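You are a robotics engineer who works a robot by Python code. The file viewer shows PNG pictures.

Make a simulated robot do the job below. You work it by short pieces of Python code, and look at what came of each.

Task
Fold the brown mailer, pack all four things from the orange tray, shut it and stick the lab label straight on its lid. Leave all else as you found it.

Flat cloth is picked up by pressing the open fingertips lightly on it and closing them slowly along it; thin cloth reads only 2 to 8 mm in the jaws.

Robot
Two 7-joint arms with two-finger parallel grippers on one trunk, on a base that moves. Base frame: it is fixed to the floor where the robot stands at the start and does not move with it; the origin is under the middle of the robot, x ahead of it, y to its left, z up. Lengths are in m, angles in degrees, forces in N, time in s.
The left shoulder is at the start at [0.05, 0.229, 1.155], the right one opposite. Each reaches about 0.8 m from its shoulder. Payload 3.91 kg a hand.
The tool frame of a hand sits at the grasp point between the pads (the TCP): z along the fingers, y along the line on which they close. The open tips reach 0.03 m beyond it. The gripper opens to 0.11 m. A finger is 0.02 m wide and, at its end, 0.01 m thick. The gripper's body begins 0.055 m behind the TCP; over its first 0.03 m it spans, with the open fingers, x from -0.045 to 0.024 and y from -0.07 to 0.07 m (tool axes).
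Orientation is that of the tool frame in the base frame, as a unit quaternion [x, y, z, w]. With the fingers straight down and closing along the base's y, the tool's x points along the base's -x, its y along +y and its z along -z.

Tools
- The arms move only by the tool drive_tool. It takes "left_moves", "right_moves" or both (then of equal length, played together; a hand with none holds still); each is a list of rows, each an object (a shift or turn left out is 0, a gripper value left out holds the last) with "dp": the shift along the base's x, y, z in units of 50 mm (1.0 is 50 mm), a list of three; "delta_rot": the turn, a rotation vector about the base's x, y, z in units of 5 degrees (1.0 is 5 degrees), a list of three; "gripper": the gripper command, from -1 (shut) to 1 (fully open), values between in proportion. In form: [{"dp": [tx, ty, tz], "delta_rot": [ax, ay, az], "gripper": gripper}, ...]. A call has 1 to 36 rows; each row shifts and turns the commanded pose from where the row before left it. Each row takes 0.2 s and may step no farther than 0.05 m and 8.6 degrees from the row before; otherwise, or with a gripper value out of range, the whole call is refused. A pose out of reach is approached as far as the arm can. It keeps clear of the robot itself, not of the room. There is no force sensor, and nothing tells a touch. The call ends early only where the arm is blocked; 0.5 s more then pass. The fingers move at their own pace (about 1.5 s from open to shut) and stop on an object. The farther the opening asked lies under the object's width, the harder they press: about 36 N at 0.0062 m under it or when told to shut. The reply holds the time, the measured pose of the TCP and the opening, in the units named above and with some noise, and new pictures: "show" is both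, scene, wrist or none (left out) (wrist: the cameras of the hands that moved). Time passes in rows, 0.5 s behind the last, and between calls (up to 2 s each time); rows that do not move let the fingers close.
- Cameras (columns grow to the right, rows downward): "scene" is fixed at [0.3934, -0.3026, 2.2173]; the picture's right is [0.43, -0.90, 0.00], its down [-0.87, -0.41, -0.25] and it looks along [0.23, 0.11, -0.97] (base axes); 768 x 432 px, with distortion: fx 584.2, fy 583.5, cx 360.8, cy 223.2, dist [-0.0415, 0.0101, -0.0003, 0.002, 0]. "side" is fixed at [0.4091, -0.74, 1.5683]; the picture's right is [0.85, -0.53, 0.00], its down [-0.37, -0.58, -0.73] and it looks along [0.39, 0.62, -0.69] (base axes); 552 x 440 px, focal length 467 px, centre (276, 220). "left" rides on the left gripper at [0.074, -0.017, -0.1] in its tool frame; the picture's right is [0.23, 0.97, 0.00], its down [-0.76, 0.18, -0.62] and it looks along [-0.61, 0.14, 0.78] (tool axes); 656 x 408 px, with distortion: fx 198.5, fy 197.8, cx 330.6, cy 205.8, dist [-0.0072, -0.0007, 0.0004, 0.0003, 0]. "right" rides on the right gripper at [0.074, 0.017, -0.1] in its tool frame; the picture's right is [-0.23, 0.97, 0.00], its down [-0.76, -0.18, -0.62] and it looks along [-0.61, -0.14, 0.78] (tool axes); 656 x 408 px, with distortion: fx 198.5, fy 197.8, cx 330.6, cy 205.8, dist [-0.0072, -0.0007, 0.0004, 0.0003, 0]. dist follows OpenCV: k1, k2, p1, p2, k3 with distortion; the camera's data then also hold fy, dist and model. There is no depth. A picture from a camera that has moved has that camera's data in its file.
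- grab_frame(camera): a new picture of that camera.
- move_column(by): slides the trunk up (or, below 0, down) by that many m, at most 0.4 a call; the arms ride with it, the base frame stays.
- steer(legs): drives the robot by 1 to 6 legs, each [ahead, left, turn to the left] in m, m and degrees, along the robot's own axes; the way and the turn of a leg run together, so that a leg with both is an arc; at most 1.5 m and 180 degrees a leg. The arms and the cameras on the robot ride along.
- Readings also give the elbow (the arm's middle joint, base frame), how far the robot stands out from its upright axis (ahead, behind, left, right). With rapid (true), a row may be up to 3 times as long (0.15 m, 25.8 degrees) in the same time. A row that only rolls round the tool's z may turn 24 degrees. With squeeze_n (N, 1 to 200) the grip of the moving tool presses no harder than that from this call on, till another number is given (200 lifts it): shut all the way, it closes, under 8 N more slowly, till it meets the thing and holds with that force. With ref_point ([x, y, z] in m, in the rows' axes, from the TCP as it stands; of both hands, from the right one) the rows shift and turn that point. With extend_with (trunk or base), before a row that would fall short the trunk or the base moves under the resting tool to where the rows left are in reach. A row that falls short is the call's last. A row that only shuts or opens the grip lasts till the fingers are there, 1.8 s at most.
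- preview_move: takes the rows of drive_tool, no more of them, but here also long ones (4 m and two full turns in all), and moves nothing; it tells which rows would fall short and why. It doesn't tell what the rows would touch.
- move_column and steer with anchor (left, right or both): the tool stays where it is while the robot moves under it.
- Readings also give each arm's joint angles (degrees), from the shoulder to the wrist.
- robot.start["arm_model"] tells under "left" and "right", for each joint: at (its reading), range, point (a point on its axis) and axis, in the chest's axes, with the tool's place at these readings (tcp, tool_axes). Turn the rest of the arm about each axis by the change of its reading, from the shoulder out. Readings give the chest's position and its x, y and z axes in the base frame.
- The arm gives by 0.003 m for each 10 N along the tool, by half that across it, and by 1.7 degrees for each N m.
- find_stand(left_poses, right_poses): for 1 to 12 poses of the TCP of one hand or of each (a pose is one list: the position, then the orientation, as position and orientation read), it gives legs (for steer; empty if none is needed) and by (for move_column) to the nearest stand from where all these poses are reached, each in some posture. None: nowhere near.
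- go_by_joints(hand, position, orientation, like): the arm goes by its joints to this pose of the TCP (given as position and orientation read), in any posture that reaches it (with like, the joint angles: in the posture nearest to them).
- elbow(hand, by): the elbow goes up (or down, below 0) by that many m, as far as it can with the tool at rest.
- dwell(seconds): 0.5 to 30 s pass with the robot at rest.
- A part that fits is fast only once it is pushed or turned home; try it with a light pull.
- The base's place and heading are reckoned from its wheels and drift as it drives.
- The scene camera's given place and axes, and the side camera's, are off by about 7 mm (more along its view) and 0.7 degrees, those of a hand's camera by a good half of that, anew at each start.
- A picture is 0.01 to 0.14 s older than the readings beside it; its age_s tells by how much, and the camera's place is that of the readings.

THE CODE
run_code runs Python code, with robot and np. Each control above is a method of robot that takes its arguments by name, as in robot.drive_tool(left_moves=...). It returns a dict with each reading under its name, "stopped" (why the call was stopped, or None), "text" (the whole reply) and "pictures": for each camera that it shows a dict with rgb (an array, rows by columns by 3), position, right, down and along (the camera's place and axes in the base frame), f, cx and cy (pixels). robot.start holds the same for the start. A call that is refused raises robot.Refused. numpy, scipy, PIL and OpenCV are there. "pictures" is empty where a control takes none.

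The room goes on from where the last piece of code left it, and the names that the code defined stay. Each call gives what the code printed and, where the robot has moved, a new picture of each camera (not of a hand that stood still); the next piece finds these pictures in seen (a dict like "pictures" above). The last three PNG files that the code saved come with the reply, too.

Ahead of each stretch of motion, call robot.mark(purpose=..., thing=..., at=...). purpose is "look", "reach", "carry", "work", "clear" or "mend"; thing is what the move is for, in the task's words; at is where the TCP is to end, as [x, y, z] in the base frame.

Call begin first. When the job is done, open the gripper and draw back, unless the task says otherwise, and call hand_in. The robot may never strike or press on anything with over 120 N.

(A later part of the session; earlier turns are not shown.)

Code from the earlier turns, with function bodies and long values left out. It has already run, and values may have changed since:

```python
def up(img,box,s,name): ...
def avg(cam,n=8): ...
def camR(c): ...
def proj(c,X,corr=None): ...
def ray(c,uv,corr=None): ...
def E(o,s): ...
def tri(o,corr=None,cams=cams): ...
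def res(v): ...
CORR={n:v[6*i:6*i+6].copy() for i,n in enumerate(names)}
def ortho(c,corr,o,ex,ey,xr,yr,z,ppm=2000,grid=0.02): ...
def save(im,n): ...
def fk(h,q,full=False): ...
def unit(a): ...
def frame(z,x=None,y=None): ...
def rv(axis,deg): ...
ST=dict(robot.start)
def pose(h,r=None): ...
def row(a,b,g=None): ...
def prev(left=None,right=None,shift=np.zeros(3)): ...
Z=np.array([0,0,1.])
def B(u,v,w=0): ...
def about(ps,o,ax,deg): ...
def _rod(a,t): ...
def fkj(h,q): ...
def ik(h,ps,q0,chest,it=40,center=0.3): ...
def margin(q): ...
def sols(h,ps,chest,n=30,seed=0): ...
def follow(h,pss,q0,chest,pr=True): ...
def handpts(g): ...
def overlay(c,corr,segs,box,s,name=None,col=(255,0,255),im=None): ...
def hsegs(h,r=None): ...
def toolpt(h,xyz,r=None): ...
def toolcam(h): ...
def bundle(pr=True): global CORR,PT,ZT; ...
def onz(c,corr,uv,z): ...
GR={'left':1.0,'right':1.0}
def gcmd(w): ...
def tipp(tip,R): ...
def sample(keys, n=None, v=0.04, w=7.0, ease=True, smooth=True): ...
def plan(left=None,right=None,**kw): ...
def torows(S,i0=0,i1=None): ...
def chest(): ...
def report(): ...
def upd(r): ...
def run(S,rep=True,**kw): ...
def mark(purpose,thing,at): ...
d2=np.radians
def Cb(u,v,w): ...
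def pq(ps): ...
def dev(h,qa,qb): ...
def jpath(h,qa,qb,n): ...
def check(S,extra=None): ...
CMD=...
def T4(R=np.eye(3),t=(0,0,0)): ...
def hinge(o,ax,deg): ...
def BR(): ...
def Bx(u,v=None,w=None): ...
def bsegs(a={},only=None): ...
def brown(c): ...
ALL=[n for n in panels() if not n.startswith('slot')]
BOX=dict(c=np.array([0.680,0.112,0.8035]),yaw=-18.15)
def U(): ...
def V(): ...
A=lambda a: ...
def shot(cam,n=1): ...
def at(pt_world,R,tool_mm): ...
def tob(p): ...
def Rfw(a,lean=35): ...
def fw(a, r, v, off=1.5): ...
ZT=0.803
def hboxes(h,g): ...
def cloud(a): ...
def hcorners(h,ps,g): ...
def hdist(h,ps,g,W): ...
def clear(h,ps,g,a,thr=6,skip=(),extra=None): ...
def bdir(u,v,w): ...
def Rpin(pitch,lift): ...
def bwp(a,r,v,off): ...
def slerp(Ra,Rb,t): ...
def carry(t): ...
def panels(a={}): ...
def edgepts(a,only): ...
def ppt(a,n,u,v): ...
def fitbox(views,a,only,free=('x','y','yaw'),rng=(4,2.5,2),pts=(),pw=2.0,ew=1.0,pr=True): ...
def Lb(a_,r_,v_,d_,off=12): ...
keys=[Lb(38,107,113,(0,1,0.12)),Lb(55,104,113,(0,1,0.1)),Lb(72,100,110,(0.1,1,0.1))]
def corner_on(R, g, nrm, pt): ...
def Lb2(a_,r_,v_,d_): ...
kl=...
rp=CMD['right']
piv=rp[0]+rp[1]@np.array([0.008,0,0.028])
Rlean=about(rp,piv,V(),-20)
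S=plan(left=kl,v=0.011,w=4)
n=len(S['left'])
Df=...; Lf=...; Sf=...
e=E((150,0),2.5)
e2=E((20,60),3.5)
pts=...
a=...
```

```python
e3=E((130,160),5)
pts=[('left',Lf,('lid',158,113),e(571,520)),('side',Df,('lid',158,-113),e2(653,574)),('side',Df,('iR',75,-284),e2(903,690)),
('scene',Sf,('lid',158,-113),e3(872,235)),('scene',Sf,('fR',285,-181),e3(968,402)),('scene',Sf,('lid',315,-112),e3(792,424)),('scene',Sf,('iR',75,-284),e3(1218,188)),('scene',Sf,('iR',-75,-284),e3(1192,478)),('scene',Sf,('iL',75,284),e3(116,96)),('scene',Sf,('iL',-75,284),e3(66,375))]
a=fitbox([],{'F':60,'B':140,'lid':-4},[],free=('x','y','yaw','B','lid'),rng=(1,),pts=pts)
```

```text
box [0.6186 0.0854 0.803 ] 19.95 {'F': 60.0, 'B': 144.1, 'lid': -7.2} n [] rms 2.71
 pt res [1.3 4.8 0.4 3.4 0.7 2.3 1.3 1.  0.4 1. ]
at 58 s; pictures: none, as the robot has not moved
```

```python
upd(robot.dwell(seconds=3)); report()
BOX.update(c=np.array([0.6186,0.0858,ZT]),yaw=19.8)
kl=[Lb2(130,56,95,(0.28,0.72,0.62)),Lb2(108,56,98,(0.36,0.75,0.55)),Lb2(88,54,110,(0.40,0.77,0.5)),tipp(Bx(128,165,42),frame(-bdir(0.35,0.77,0.53),x=Z))]
S=plan(left=kl,v=0.02,w=4); n=len(S['left'])
rp=CMD['right']; piv=rp[0]+rp[1]@np.array([0.008,0,0.028])
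S['right']=[about(rp,piv,V(),24*np.clip((i-1)/(n-2),0,1))+(GR['right'],) for i in range(n)]
print(clear('left',kl[-1],0,dict(F=73,B=75,lid=0,eBL=-10),8))
if check(S):
    mark('reach','back left ear of the brown mailer',kl[-1][0]); run(S)
    Df=shot('side'); Sf=shot('scene'); Lf=shot('left')
    a=fitbox([('scene',Sf),('side',Df)],{'F':73,'B':80},['iL','iR','sR'],free=('x','y','yaw'),rng=(4,3,2))
    overlay(Df,CORR['side'],bsegs(a),(40,20,320,310),3.5,'a.png'); overlay(Sf,CORR['scene'],bsegs(a),(130,100,390,290),4,'b.png')
```

```text
left [0.6318 0.2042 0.8637] err mm [ 0.3 -0.2  6.7] deg [-0.4 -0.8 -0. ] w 0.0001 [50.6, 40.9, -61.0, 87.9, 98.4, -60.4, 121.9]
right [0.5791 0.0837 0.8314] err mm [-1.6 -2.   5.5] deg [ 0.4 -0.8 -0. ] w 0.0891 [17.8, 15.9, -50.8, 113.2, -2.7, -72.9, 37.2]
t 61.3 chest [0.1346, 0.1004, 1.1552] stopped None
[]
11 rows (every 1): every row is in reach
left [0.6849 0.3105 0.8617] err mm [-0.3  0.8  0.8] deg [-0.  -0.2 -0.1] w 0.0001 [53.4, 36.7, -52.9, 53.1, 118.0, -82.3, 86.1]
right [0.591  0.089  0.8347] err mm [-0.5 -0.6  5.1] deg [ 0.4 -0.6 -0.1] w 0.0894 [29.3, 6.5, -45.7, 101.8, 15.5, -97.0, 30.0]
t 64.0 chest [0.135, 0.1003, 1.1554] stopped None
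box [0.6188 0.0824 0.803 ] 20.1 {'F': 73.0, 'B': 80.0} n [62, 29] rms 0.88
at 64 s; pictures: scene, right, left, side, a.png, b.png
```

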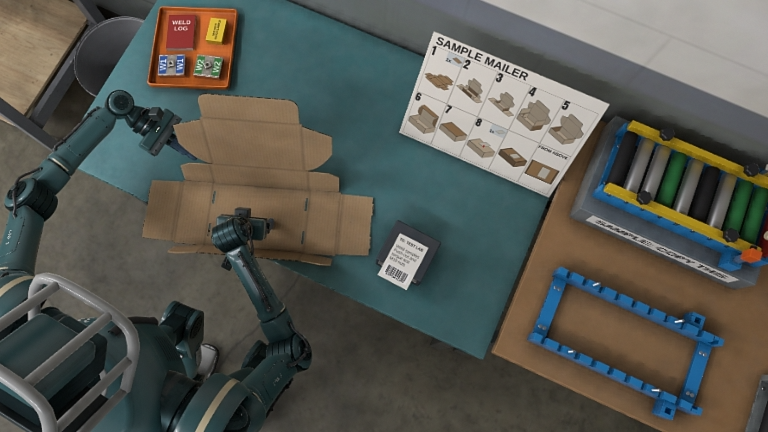

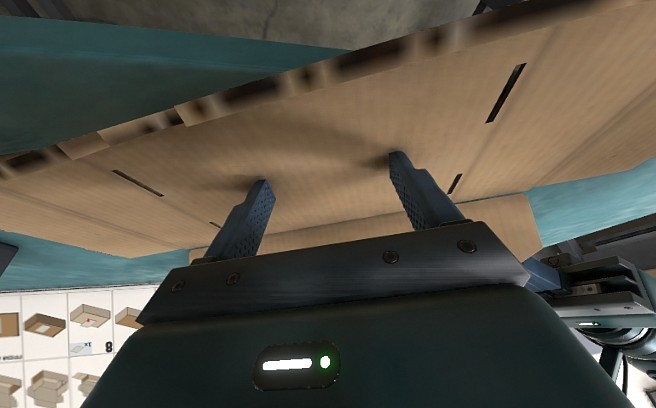

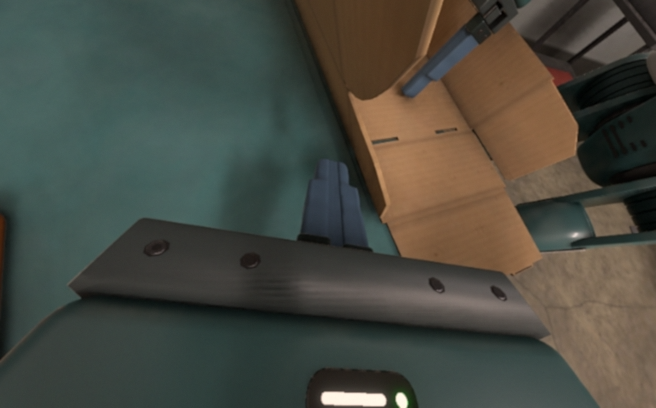

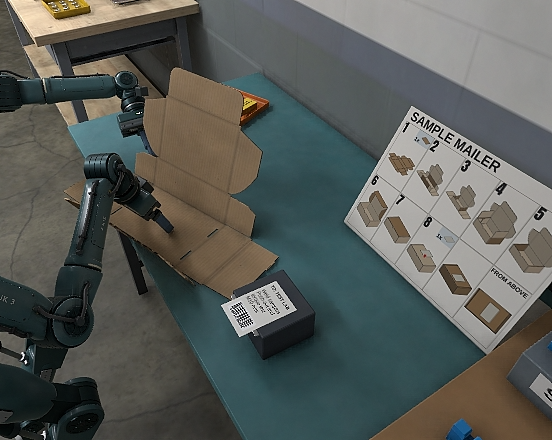

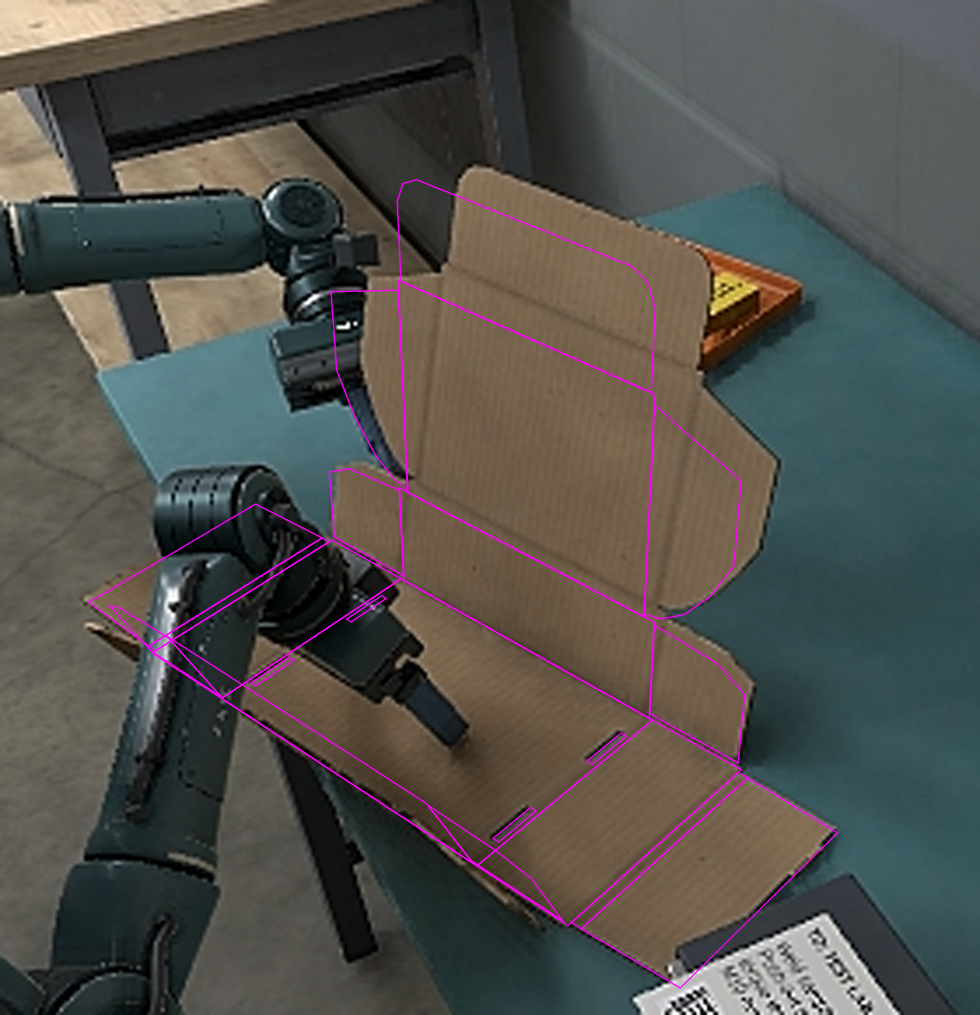

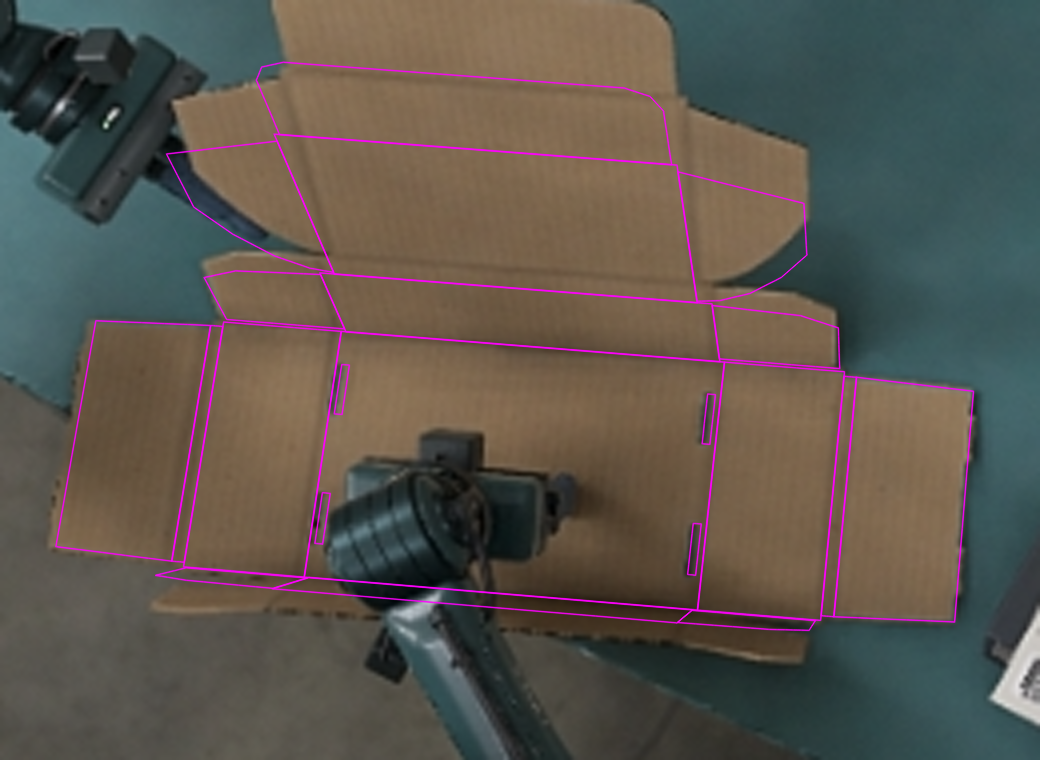

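```python
e=E((130,100),4); e2=E((40,20),3.5); Rf=shot('right')
pts=[('scene',Sf,('lid',158,-113),e(713,285)),('scene',Sf,('fR',285,-181),e(807,148)),('scene',Sf,('fL',285,181),e(172,101)),('scene',Sf,('eBL',140,198),e(204,263)),('scene',Sf,('eBR',140,-198),e(838,315)),
('scene',Sf,('eFL',-140,198),e(152,610)),('scene',Sf,('eFR',-140,-198),e(803,664)),('side',Df,('fR',285,-181),e2(779,463)),('side',Df,('lid',158,-113),e2(664,610)),
('side',Df,('base',42.5,-118),e2(606,748)),('side',Df,('base',-42.5,-118),e2(513,822)),('left',Lf,('base',42.5,118),(385.5,140.5)),('left',Lf,('base',-42.5,118),(446.5,131)),('left',Lf,('F',-158,121),(554,88)),('left',Lf,('eFL',-140,198),(576,155)),
('right',Rf,('base',-42.5,118),(505.5,93)),('right',Rf,('base',-42.5,-118),(138,183))]
a=fitbox([('scene',Sf),('side',Df)],{'F':60,'B':72,'lid':0,'eFL':-9,'eFR':-9,'eBL':-5,'eBR':-5},['iL','iR','sR'],free=('x','y','yaw','F','B','lid','eFL','eFR','eBL','eBR','fL'),rng=(3,2),pts=pts,ew=0.5)
overlay(Lf,CORR['left'],bsegs(a),(280,0,656,290),3,'a.png'); overlay(Rf,CORR['right'],bsegs(a),(0,0,656,290),2,'b.png')
```

```text
box [0.6153 0.0848 0.803 ] 20.27 {'F': 46.8, 'B': 66.3, 'lid': 2.7, 'eFL': 6.2, 'eFR': 5.7, 'eBL': -0.5, 'eBR': 1.9, 'fL': 1.2} n [62, 28] rms 1.27
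 pt res [4.3 0.8 1.1 0.3 1.1 0.5 0.6 0.5 2.  1.5 1.4 1.3 1.  2.2 0.  2.6 0.9]
at 64 s; pictures: a.png, b.png
```

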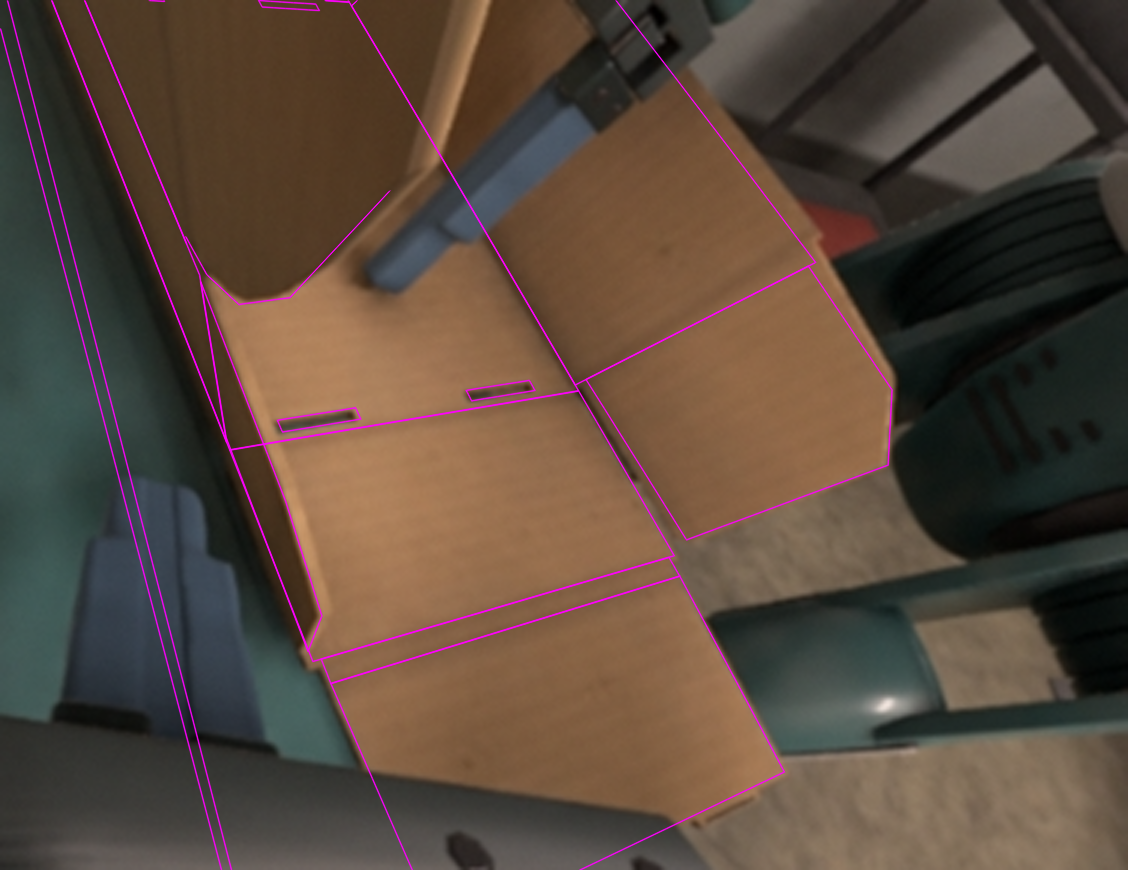

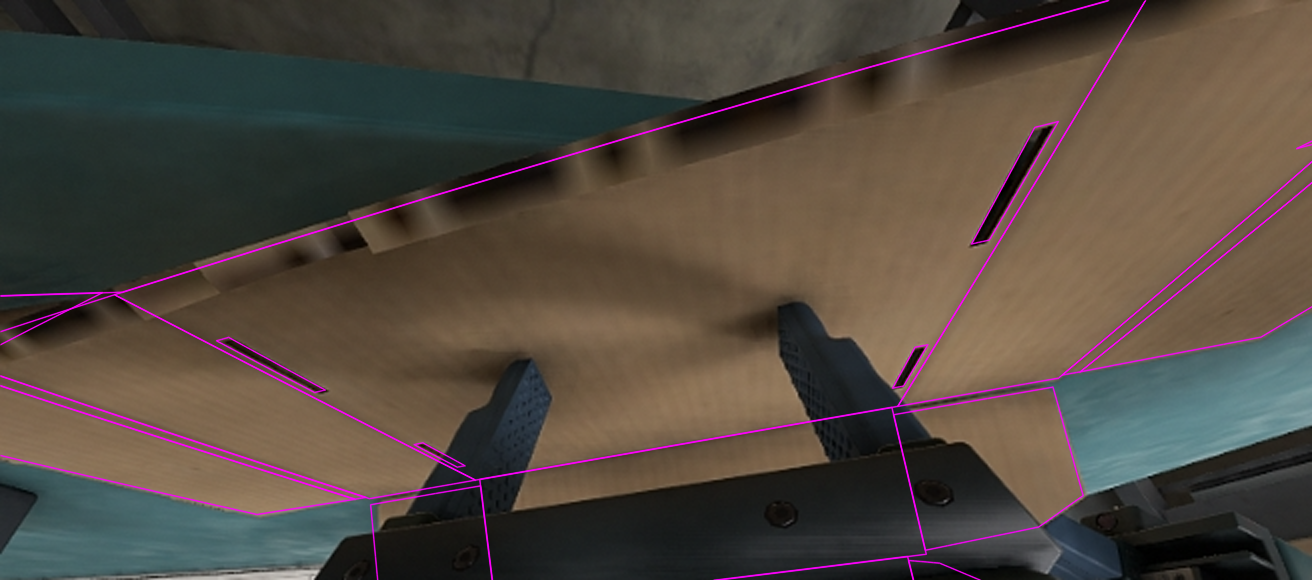

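```python
BOX.update(c=np.array([0.6158,0.0850,ZT]),yaw=20.2)
kl=[tipp(Bx(126,118,50),frame(-bdir(0.42,0.77,0.48),x=Z)),Lb2(72,56,98,(0.44,0.77,0.46)),Lb2(95,56,95,(0.40,0.77,0.5)),Lb2(116,56,95,(0.34,0.75,0.55)),Lb2(140,56,95,(0.26,0.71,0.65))]
S=plan(left=kl,v=0.016,w=4); n=len(S['left'])
rp=CMD['right']; piv=rp[0]+rp[1]@np.array([0.008,0,0.028])
S['right']=[about(rp,piv,V(),-19*np.clip((i+1)/(n-4),0,1))+(GR['right'],) for i in range(n)]
for k,a_ in zip(kl,(66,72,95,116,137)): print(a_,clear('left',k,0,dict(F=47,B=a_,lid=2),3))
if check(S):
    mark('work','crease the back wall of the brown mailer',kl[-1][0]); run(S)
    upd(robot.dwell(seconds=7))
    kl=[Lb2(122,56,95,(0.3,0.73,0.6)),Lb2(104,56,98,(0.36,0.75,0.55)),Lb2(86,54,110,(0.40,0.77,0.5)),tipp(Bx(122,168,40),frame(-bdir(0.35,0.77,0.53),x=Z))]
    S=plan(left=kl,v=0.02,w=4); n=len(S['left'])
    rp=CMD['right']; piv=rp[0]+rp[1]@np.array([0.008,0,0.028])
    S['right']=[about(rp,piv,V(),24*np.clip((i-2)/(n-3),0,1))+(GR['right'],) for i in range(n)]
    mark('reach','back left ear of the brown mailer',kl[-1][0]); run(S)
    Df=shot('side'); Sf=shot('scene'); Lf=shot('left')
    a=fitbox([('scene',Sf),('side',Df)],{'F':47,'B':85},['iL','iR','sR'],free=('x','y','yaw'),rng=(4,3,2))
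    im=None
    for B_,col in((70,(255,255,0)),(80,(255,0,255)),(90,(0,255,255))): im=overlay(Df,CORR['side'],bsegs({'B':B_},['B','eBR','lid','tuck','fR']),(100,40,320,310),3.5,col=col,im=im)
    save(im,'a.png')
```

```text
66 ['cam/fL -4']
72 ['tip/B 2', 'finger/B 2', 'cam/fL 2']
95 ['tip/B 2']
116 ['tip/B 0']
137 ['tip/B -2']
12 rows (every 1): every row is in reach
left [0.6284 0.2042 0.8699] err mm [-0.2 -0.   4.5] deg [-0.1 -0.5  0.2] w 0.0001 [50.1, 41.4, -60.2, 87.0, 103.7, -60.9, 116.6]
right [0.581  0.087  0.8321] err mm [-1.8  0.6  5. ] deg [ 0.3 -0.3 -0.1] w 0.0894 [20.2, 13.6, -49.4, 111.8, 2.1, -78.9, 34.7]
t 66.8 chest [0.1349, 0.1003, 1.1549] stopped None
left [0.6727 0.3092 0.8598] err mm [-1.5 -0.9  0.9] deg [-0.1 -0.1 -0.1] w 0.0001 [50.8, 38.5, -51.4, 57.5, 117.5, -80.9, 87.6]
right [0.5938 0.0917 0.8344] err mm [-0.1  1.2  4.6] deg [ 0.3 -0.3 -0. ] w 0.0894 [31.8, 4.2, -44.5, 97.6, 18.2, -101.1, 28.6]
t 75.9 chest [0.135, 0.1004, 1.1549] stopped None
box [0.6191 0.0827 0.803 ] 20.17 {'F': 47.0, 'B': 85.0} n [62, 29] rms 0.85
at 76 s; pictures: scene, right, left, side, a.png
```

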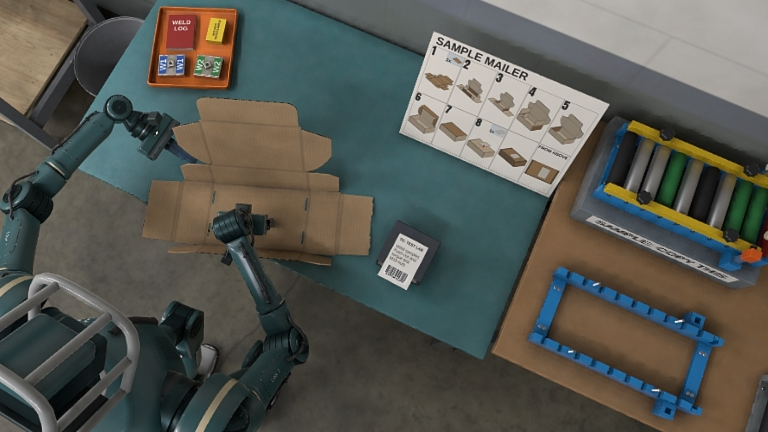

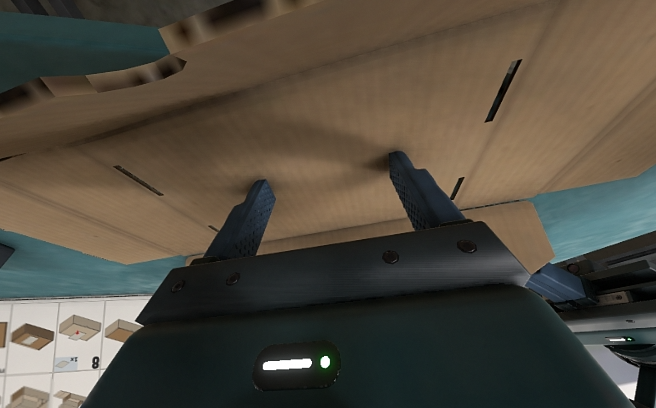

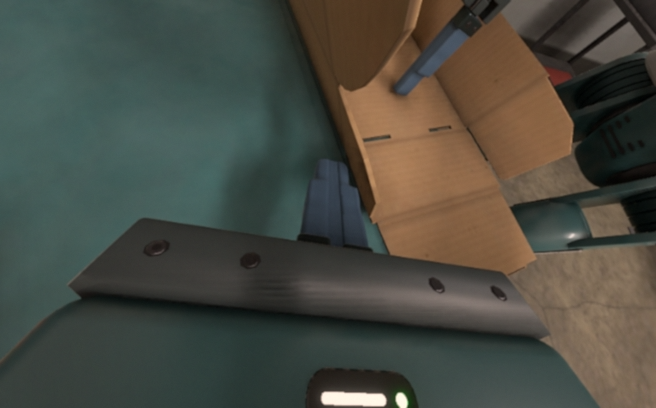

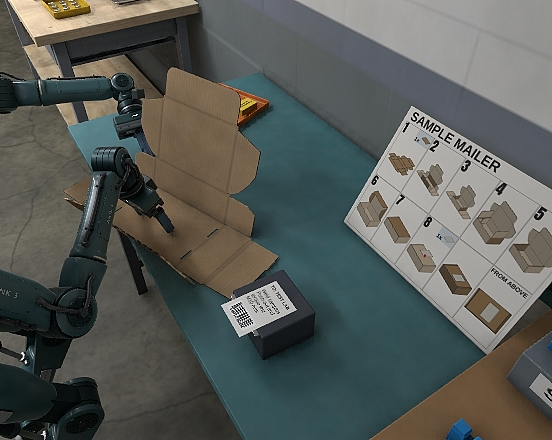

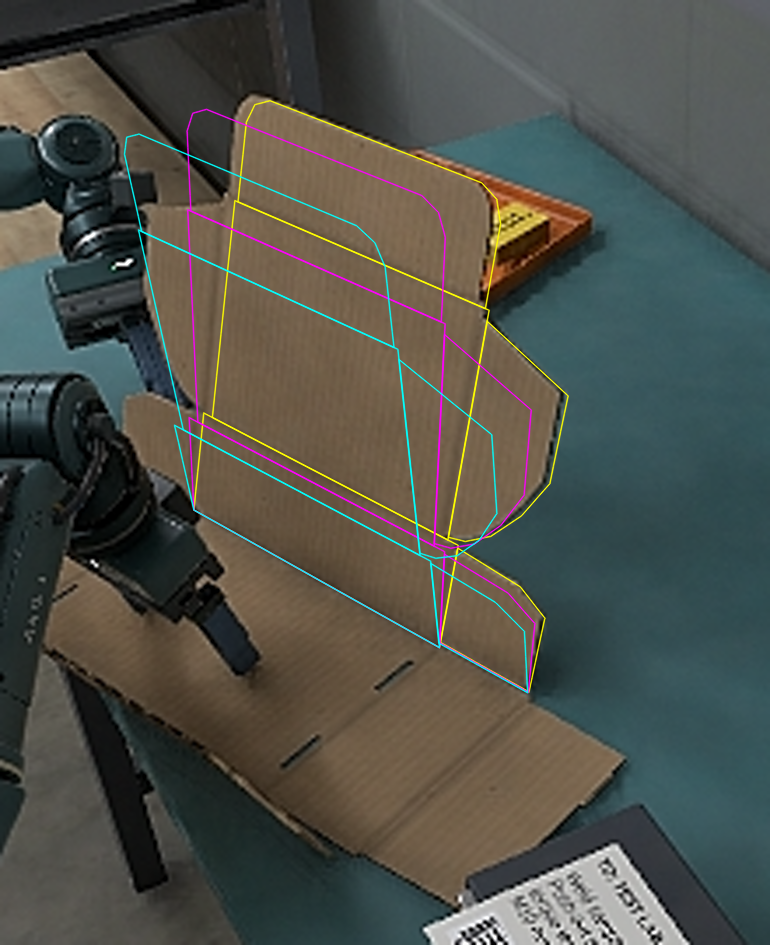

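```python
BOX.update(c=np.array([0.6160,0.0850,ZT]),yaw=20.2)
def earpt(wall,s,Wa,phi,r,l,off):
    # point off the outer face of an ear; wall 'B' or 'F', s=+1 left, -1 right
    k=1 if wall=='B' else -1
    rad=np.array([k*np.cos(d2(Wa)),0,np.sin(d2(Wa))]); nin=np.array([-k*np.sin(d2(Wa)),0,np.cos(d2(Wa))]); vv=np.array([0,s,0.])
    d=np.cos(d2(phi))*vv+np.sin(d2(phi))*nin; no=np.sin(d2(phi))*vv-np.cos(d2(phi))*nin
    return Bx(np.array([k*81,s*121,-1.5])+rad*r+d*l+no*off)
def Le(phi,Wa,d_,l=52,r=22): return tipp(earpt('B',1,Wa,phi,r,l,12),frame(-bdir(*d_),x=Z))
KE=[(0,74,(0.33,0.77,0.55)),(30,80,(0.25,0.76,0.6)),(60,76,(0.15,0.74,0.66)),(90,73,(0.06,0.72,0.69)),(118,72,(0,0.70,0.71)),(146,72,(-0.08,0.68,0.73))]
kl=[Le(*k) for k in KE]
for k,ps in zip(KE,kl): print(k[0],tob(ps[0]+.03*ps[1][:,2]).round(0),clear('left',ps,0,dict(F=47,B=k[1],lid=2,eBL=k[0]),5), {x:round(y) for x,y in hdist('left',ps,0,hcorners('right',CMD['right'],0.09)).items() if y<30})
S=plan(left=kl,v=0.016,w=4)
if check(S):
    mark('work','fold in the back left ear of the brown mailer',kl[-1][0]); run(S); upd(robot.dwell(seconds=2))
    Df=shot('side'); Sf=shot('scene'); Lf=shot('left')
    overlay(Sf,CORR['scene'],bsegs(dict(F=47,B=72,eBL=146),['base','B','eBL']),(140,100,300,270),5,'a.png')
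```

```text
0 [ 99. 173.  16.] ['tip/eBL 0', 'finger/eBL -1', 'table 11'] {}
30 [ 69. 172.  23.] ['tip/eBL 2'] {}
60 [ 48. 157.  29.] ['tip/eBL 3'] {}
90 [ 38. 133.  35.] ['tip/eBL 5'] {}
118 [ 39. 107.  35.] ['tip/eBL 3'] {}
146 [51. 85. 31.] ['tip/eBL 2'] {}
14 rows (every 1): every row is in reach
left [0.6243 0.2004 0.8576] err mm [-0.8  0.2  1.2] deg [ 0.2  0.2 -0.1] w 0.0001 [48.2, 45.8, -64.9, 103.0, 72.3, -47.6, 163.9]
right [0.5936 0.0917 0.8344] err mm [-0.3  1.2  4.6] deg [ 0.4 -0.4  0.1] w 0.0894 [31.8, 4.3, -44.5, 97.7, 18.2, -101.1, 28.6]
t 79.6 chest [0.1352, 0.1008, 1.1557] stopped None
at 82 s; pictures: scene, left, side, a.png
```

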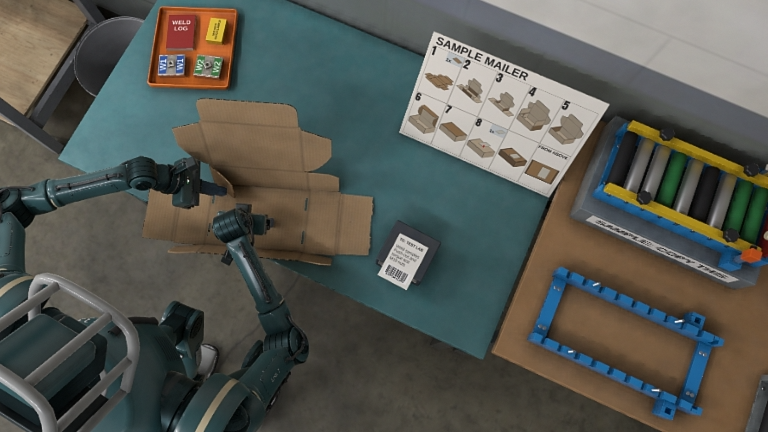

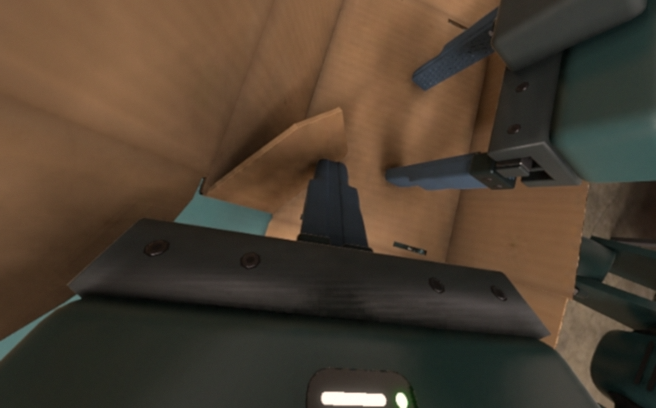

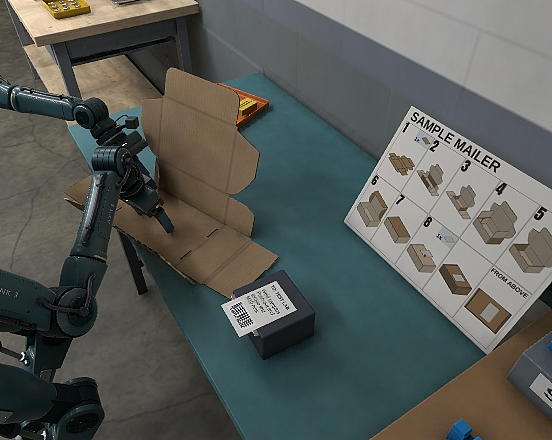

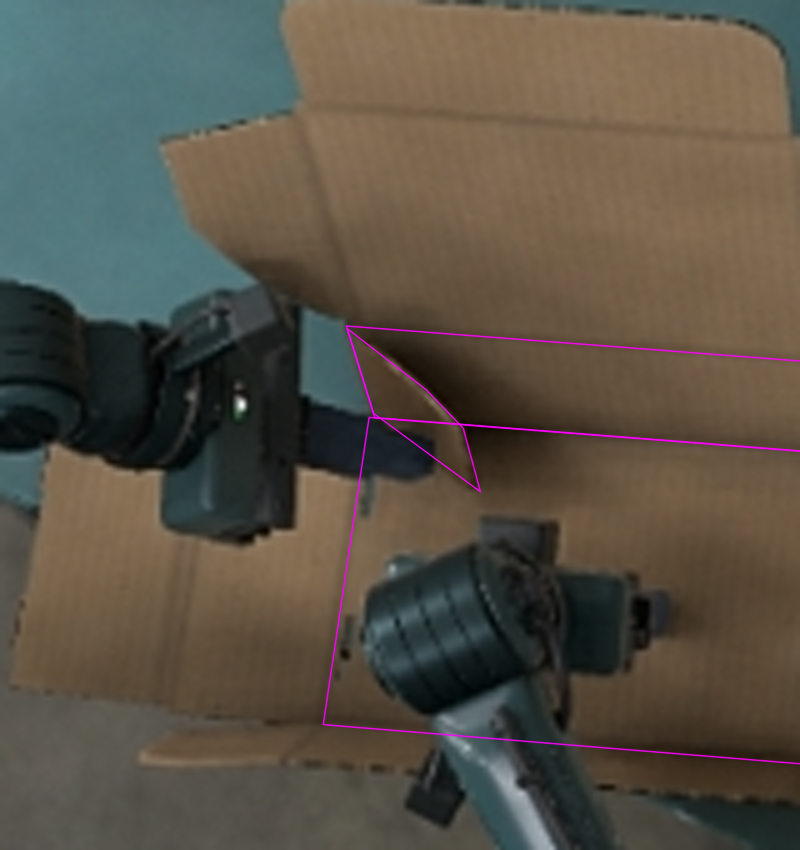

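```python
def Rfw(a,lean=35): return rv(V(),a)@frame(U()*np.cos(d2(lean))+V()*np.sin(d2(lean)),x=-V())
rp=CMD['right']; Rs=Rfw(60)
kr=[(rp[0]+Z*0.025,rp[1],gcmd(0.085)),tipp(Bx(-35,0,75),slerp(rp[1],Rs,0.25)),tipp(Bx(-85,-25,105),slerp(rp[1],Rs,0.7))+(gcmd(0.075),),tipp(fw(58,92,-45,0),Rs)+(gcmd(0.07),),tipp(fw(56,47,-25,0),Rfw(58))+(gcmd(0.06),)]
SR=sample([rp+(GR['right'],)]+kr,v=0.035,w=7.5)
SR+=[tipp(fw(56,47,-25,0),Rfw(56))+(-1,)]*5
piv=Bx(-81,0,-1.5); p56=SR[-1][:2]
SR+=[(lambda q:(q[0]-Z*0.0035*t,q[1],-1))(about(p56,piv,V(),22*t)) for t in(0.12,0.35,0.62,0.86,1)]
Rv=frame(bdir(0.15,0,-1),y=V()); lp=CMD['left']
kl=[Le(115,72,(0,0.70,0.71),l=56),tipp(Bx(22,150,52),slerp(lp[1],Rv,0.05)),tipp(Bx(-25,195,95),slerp(lp[1],Rv,0.45)),tipp(Bx(-112,182,100),Rv)]
SL=sample([lp+(-1,)]+kl,v=0.03,w=7)
print(len(SL),len(SR)); n=max(len(SL),len(SR))
S=dict(left=SL+[SL[-1]]*(n-len(SL)),right=SR+[SR[-1]]*(n-len(SR)))
for i in range(0,n-10):
    c=clear('right',S['right'][i],(S['right'][i][2]+1)*0.055,dict(F=47,B=71,eBL=85),4)+clear('left',S['left'][i],0,dict(F=47,B=71,eBL=85),4)
    if c: print(i,c)
q,w_=follow('left',[p[:2] for p in SL],ST['left_joint angles'],chest(),False); print(q.round(0),w_)
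if check(S):
    mark('reach','front wall of the brown mailer',SR[-1][0]); run(S)
    Df=shot('side'); Sf=shot('scene'); Lf=shot('left')
    a=fitbox([('scene',Sf),('side',Df)],{'F':78,'B':70,'eBL':80},['iL','iR','sR'],free=('x','y','yaw'),rng=(4,3,2))
    overlay(Sf,CORR['scene'],bsegs(a),(130,100,390,290),4,'a.png')
```

```text
20 30
0 ['table 10', 'finger/eBL -7']
1 ['tip/eBL -3', 'finger/eBL -7']
2 ['tip/eBL 3']
[  92.   37. -101.  136.   77.  -86.  120.] (np.float64(7.950217556498984), np.float64(3.3324717849432686e-15))
30 rows (every 1): every row is in reach
left [0.4441 0.217  0.9328] err mm [0.2 1.4 0.1] deg [-0.1 -0.2 -0.2] w 0.0001 [73.1, 38.3, -81.4, 136.7, 71.5, -101.8, 115.5]
right [0.5388 0.0117 0.871 ] err mm [-1.8 -0.6  3. ] deg [ 0.4 -0.2 -0.1] w 0.0026 [32.5, 36.2, -41.0, 109.1, 76.4, -81.1, -65.6]
t 88.0 chest [0.1364, 0.1009, 1.1538] stopped None
box [0.619  0.0824 0.803 ] 19.91 {'F': 78.0, 'B': 70.0, 'eBL': 80.0} n [63, 45] rms 0.96
at 88 s; pictures: scene, right, left, side, a.png
```

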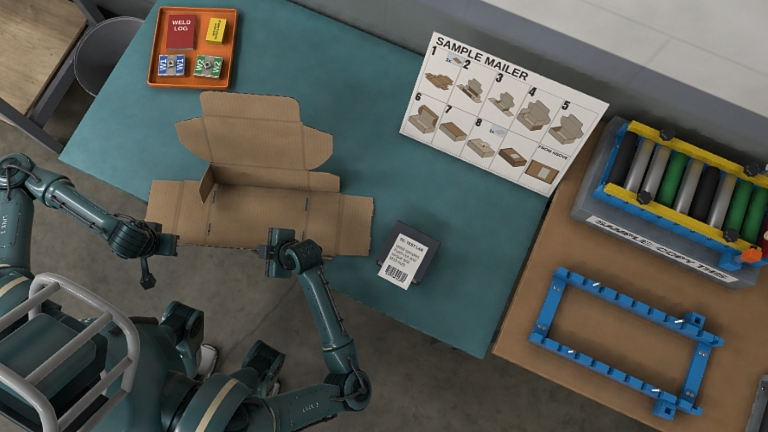

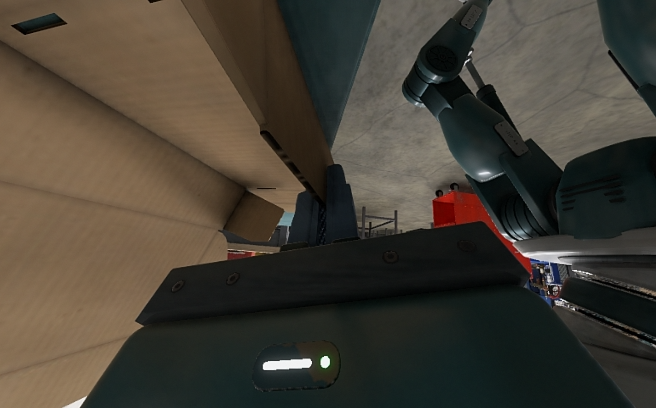

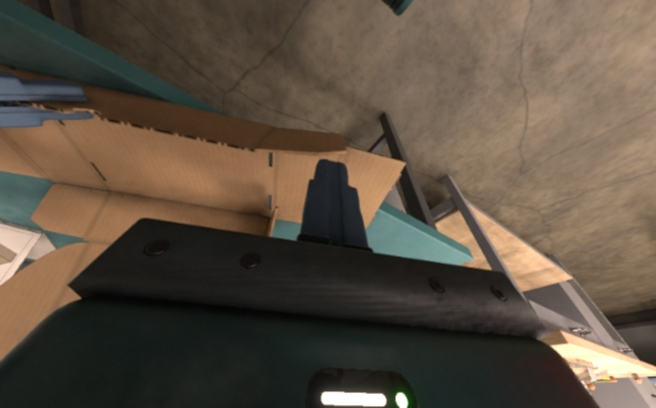

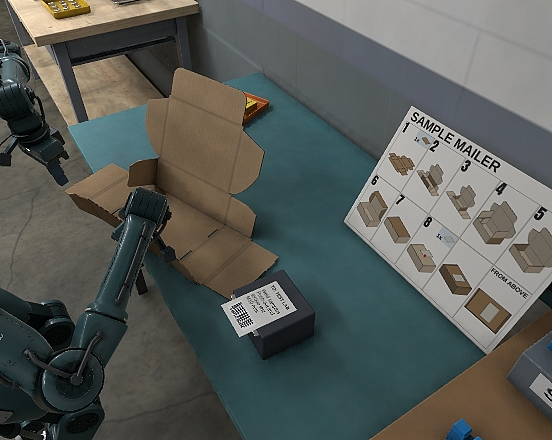

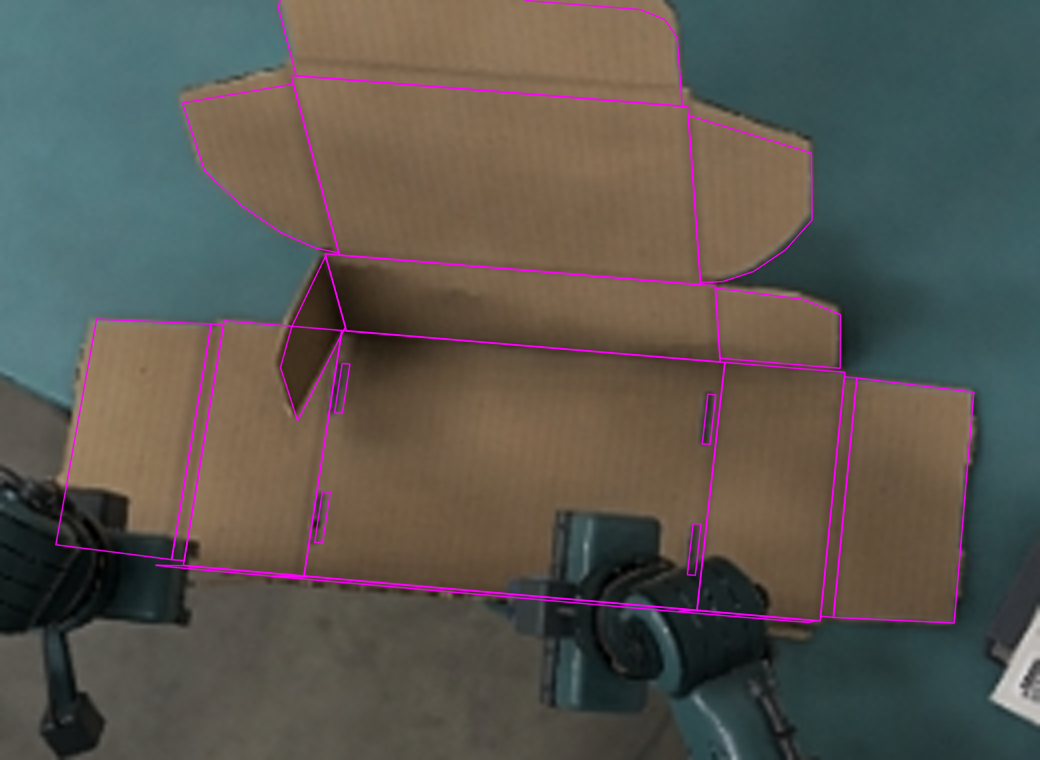

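```python
BOX.update(c=np.array([0.6162,0.0848,ZT]),yaw=20.0)
def Lf_(phi,d_,off=12,l=54,r=24): return tipp(earpt('F',1,78,phi,r,l,off),frame(bdir(*d_),y=V()))
KE=[(-12,(0.22,-0.05,-1),20),(5,(0.22,-0.08,-1),12),(35,(0.18,-0.12,-1),13),(65,(0.12,-0.15,-1),13),(92,(0.08,-0.15,-1),12),(120,(0.04,-0.15,-1),13),(146,(0.02,-0.15,-1),13)]
kl=[Lf_(*k) for k in KE]
for k,ps in zip(KE,kl): print(k[0],tob(ps[0]+.03*ps[1][:,2]).round(0),clear('left',ps,0,dict(F=78,B=68,lid=2,eBL=80,eFL=k[0]),5), {x:round(y) for x,y in hdist('left',ps,0,hcorners('right',CMD['right'],0.0)).items() if y<30})
kl=[(kl[0][0]+Z*0.05-U()*0.008,kl[0][1])]+kl
S=plan(left=kl,v=0.02,w=4)
if check(S):
    mark('work','fold in the front left ear of the brown mailer',kl[-1][0]); run(S); upd(robot.dwell(seconds=2))
    Df=shot('side'); Sf=shot('scene'); Lf=shot('left')
    overlay(Lf,CORR['left'],bsegs(dict(F=78,B=68,eBL=80,eFL=146),['base','F','eFL','eBL']),(100,0,560,280),2.5,'a.png')
```

```text
-12 [-116.  170.   16.] [] {}
5 [-93. 176.  20.] ['tip/eFL 2', 'finger/eFL -0'] {}
35 [-66. 173.  26.] ['tip/eFL 0', 'finger/eFL -3'] {}
65 [-43. 156.  31.] ['tip/eFL 1', 'finger/eFL -2'] {}
92 [-33. 131.  33.] ['tip/eFL 2', 'finger/eFL 0'] {}
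120 [-34. 105.  33.] ['tip/eFL 1', 'finger/eFL -0'] {}
146 [-46.  84.  30.] ['tip/eFL 1', 'finger/eFL 0'] {}
15 rows (every 1): every row is in reach
left [0.5411 0.1522 0.8639] err mm [-1.3  0.7  0.7] deg [-0.1 -0.3 -0. ] w 0.0001 [68.9, 30.2, -85.0, 109.0, 68.3, -82.0, 98.2]
right [0.539  0.0115 0.871 ] err mm [-1.6 -0.8  3. ] deg [ 0.3 -0.1 -0.4] w 0.0026 [31.9, 35.8, -40.3, 109.2, 75.7, -81.5, -65.6]
t 91.5 chest [0.1358, 0.1026, 1.1549] stopped None
at 94 s; pictures: scene, left, side, a.png
```

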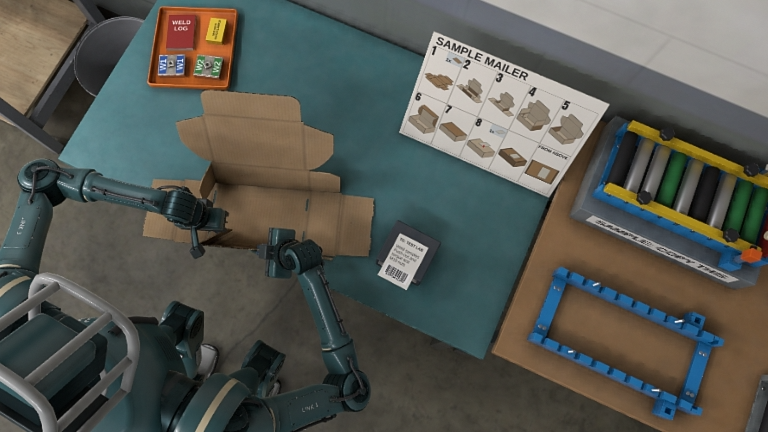

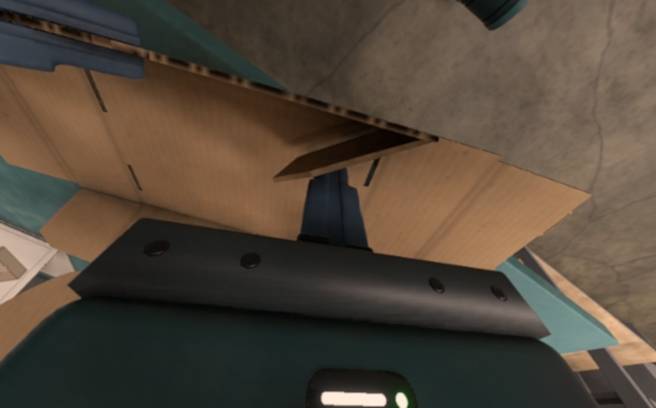

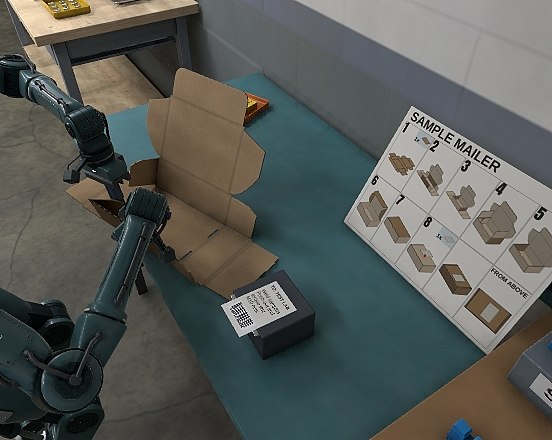

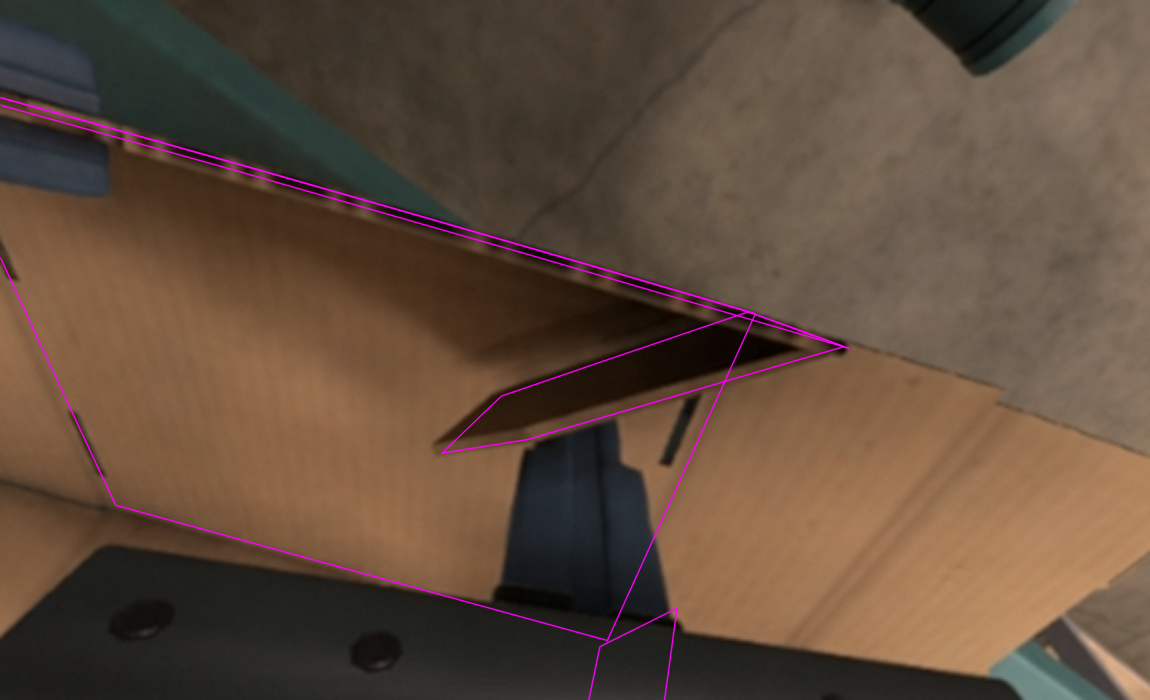

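```python
def sidepose(h,s,ang,R,g,u,r,nrm_deg,gap=3.0):
    # inner fingertip centre near a point of the side flap, backed off along the outer normal to just touch
    n_='L' if s>0 else 'R'; C=cloud(ang); W=Bx(np.concatenate([C['s'+n_],C['t'+n_],C['i'+n_]]))
    base=ppt(ang,'i'+n_,u,s*r); nrm=np.array([0,s*np.sin(d2(nrm_deg)),-np.cos(d2(nrm_deg))])
    k=-s if R[:,1]@V()>0 else s
    for off in np.arange(70,-5,-0.5):
        ps=at(Bx(base+nrm*off),R,(0,k*(g*500+5),30)); d=hdist(h,ps,g,W); 
        if min(d.values())<gap: return ps,min(d,key=d.get),off
    return ps,None,off
def Rside(s,pitch,yaw): return frame(bdir(np.cos(d2(pitch))*np.cos(d2(yaw)),-s*np.cos(d2(pitch))*np.sin(d2(yaw)),-np.sin(d2(pitch))),y=bdir(s*np.sin(d2(yaw)),np.cos(d2(yaw)),0))
g=0.07; base=dict(F=78,B=68,lid=2,eBL=80,eFL=80)
KS=[(0,0,45,22,-58,240),(15,0,45,22,-58,240),(35,0,45,20,-58,240),(55,0,50,14,-56,242),(75,0,60,8,-50,248),(90,0,72,2,-42,254),(91,20,80,0,-36,256),(91,42,82,0,-32,256),(91,60,82,0,-30,256)]
kl=[]
for s_,t_,p_,y_,u_,r_ in KS:
    ang=dict(base,sL=s_,tL=t_,F=78 if s_<80 else 90,eBL=80 if s_<70 else 90,eFL=80 if s_<70 else 90)
    ps,wh,off=sidepose('left',1,ang,Rside(1,p_,y_),g,u_,r_,s_+t_); kl.append(ps)
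    print(s_,t_,wh,off,tob(ps[0]+ps[1]@np.array([0,-0.04,0.03])).round(0),clear('left',ps,g,ang,6,skip=('iL','tL')))
R0_=kl[0][1]; d0=R0_[:,2]
appr=[Lf_(118,(0.04,-0.15,-1),13),Lf_(88,(0.08,-0.15,-1),13),tipp(Bx(-45,175,40),slerp(CMD['left'][1],R0_,0.15))+(-0.8,),
      at(Bx(-95,225,35),slerp(CMD['left'][1],R0_,0.65),(0,-25,30))+(gcmd(0.04),),(kl[0][0]-d0*0.03-U()*0.012,R0_,gcmd(g)),(kl[0][0]-Z*0.005,R0_,gcmd(g))]
S=plan(left=appr,v=0.025,w=6)
for i,p in enumerate(S['left']):
    c=clear('left',p,(p[2]+1)*0.055,base,5,skip=('eFL',) if i<6 else ())
    if c: print(i,c)
check(S,dict(left=kl))
```

```text
0 0 finger 42.5 [-58. 240. -42.] []
15 0 finger 37.5 [-58. 246.  -6.] []
35 0 finger 32.5 [-58. 238.  40.] []
55 0 finger 30.0 [-56. 216.  79.] []
75 0 finger 21.0 [-50. 176. 114.] []
90 0 finger 13.0 [-42. 137. 130.] []
91 20 tip 8.0 [-36. 110. 131.] []
91 42 tip 7.0 [-32.  90. 122.] []
91 60 tip 6.0 [-30.  77. 109.] []
15 rows (every 1): left hand would fall short: row 8, 9, 10, 11, 12, 13, 18, 19, 20, 21, 22 (row 8: joint 4 at its end (1 is at the shoulder); short by 0.005 m and 1.0 degrees; another posture of the arm reaches the last pose; with extend_with the robot looks for a place from which the rows are in reach)
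at 94 s; pictures: scene, side
```

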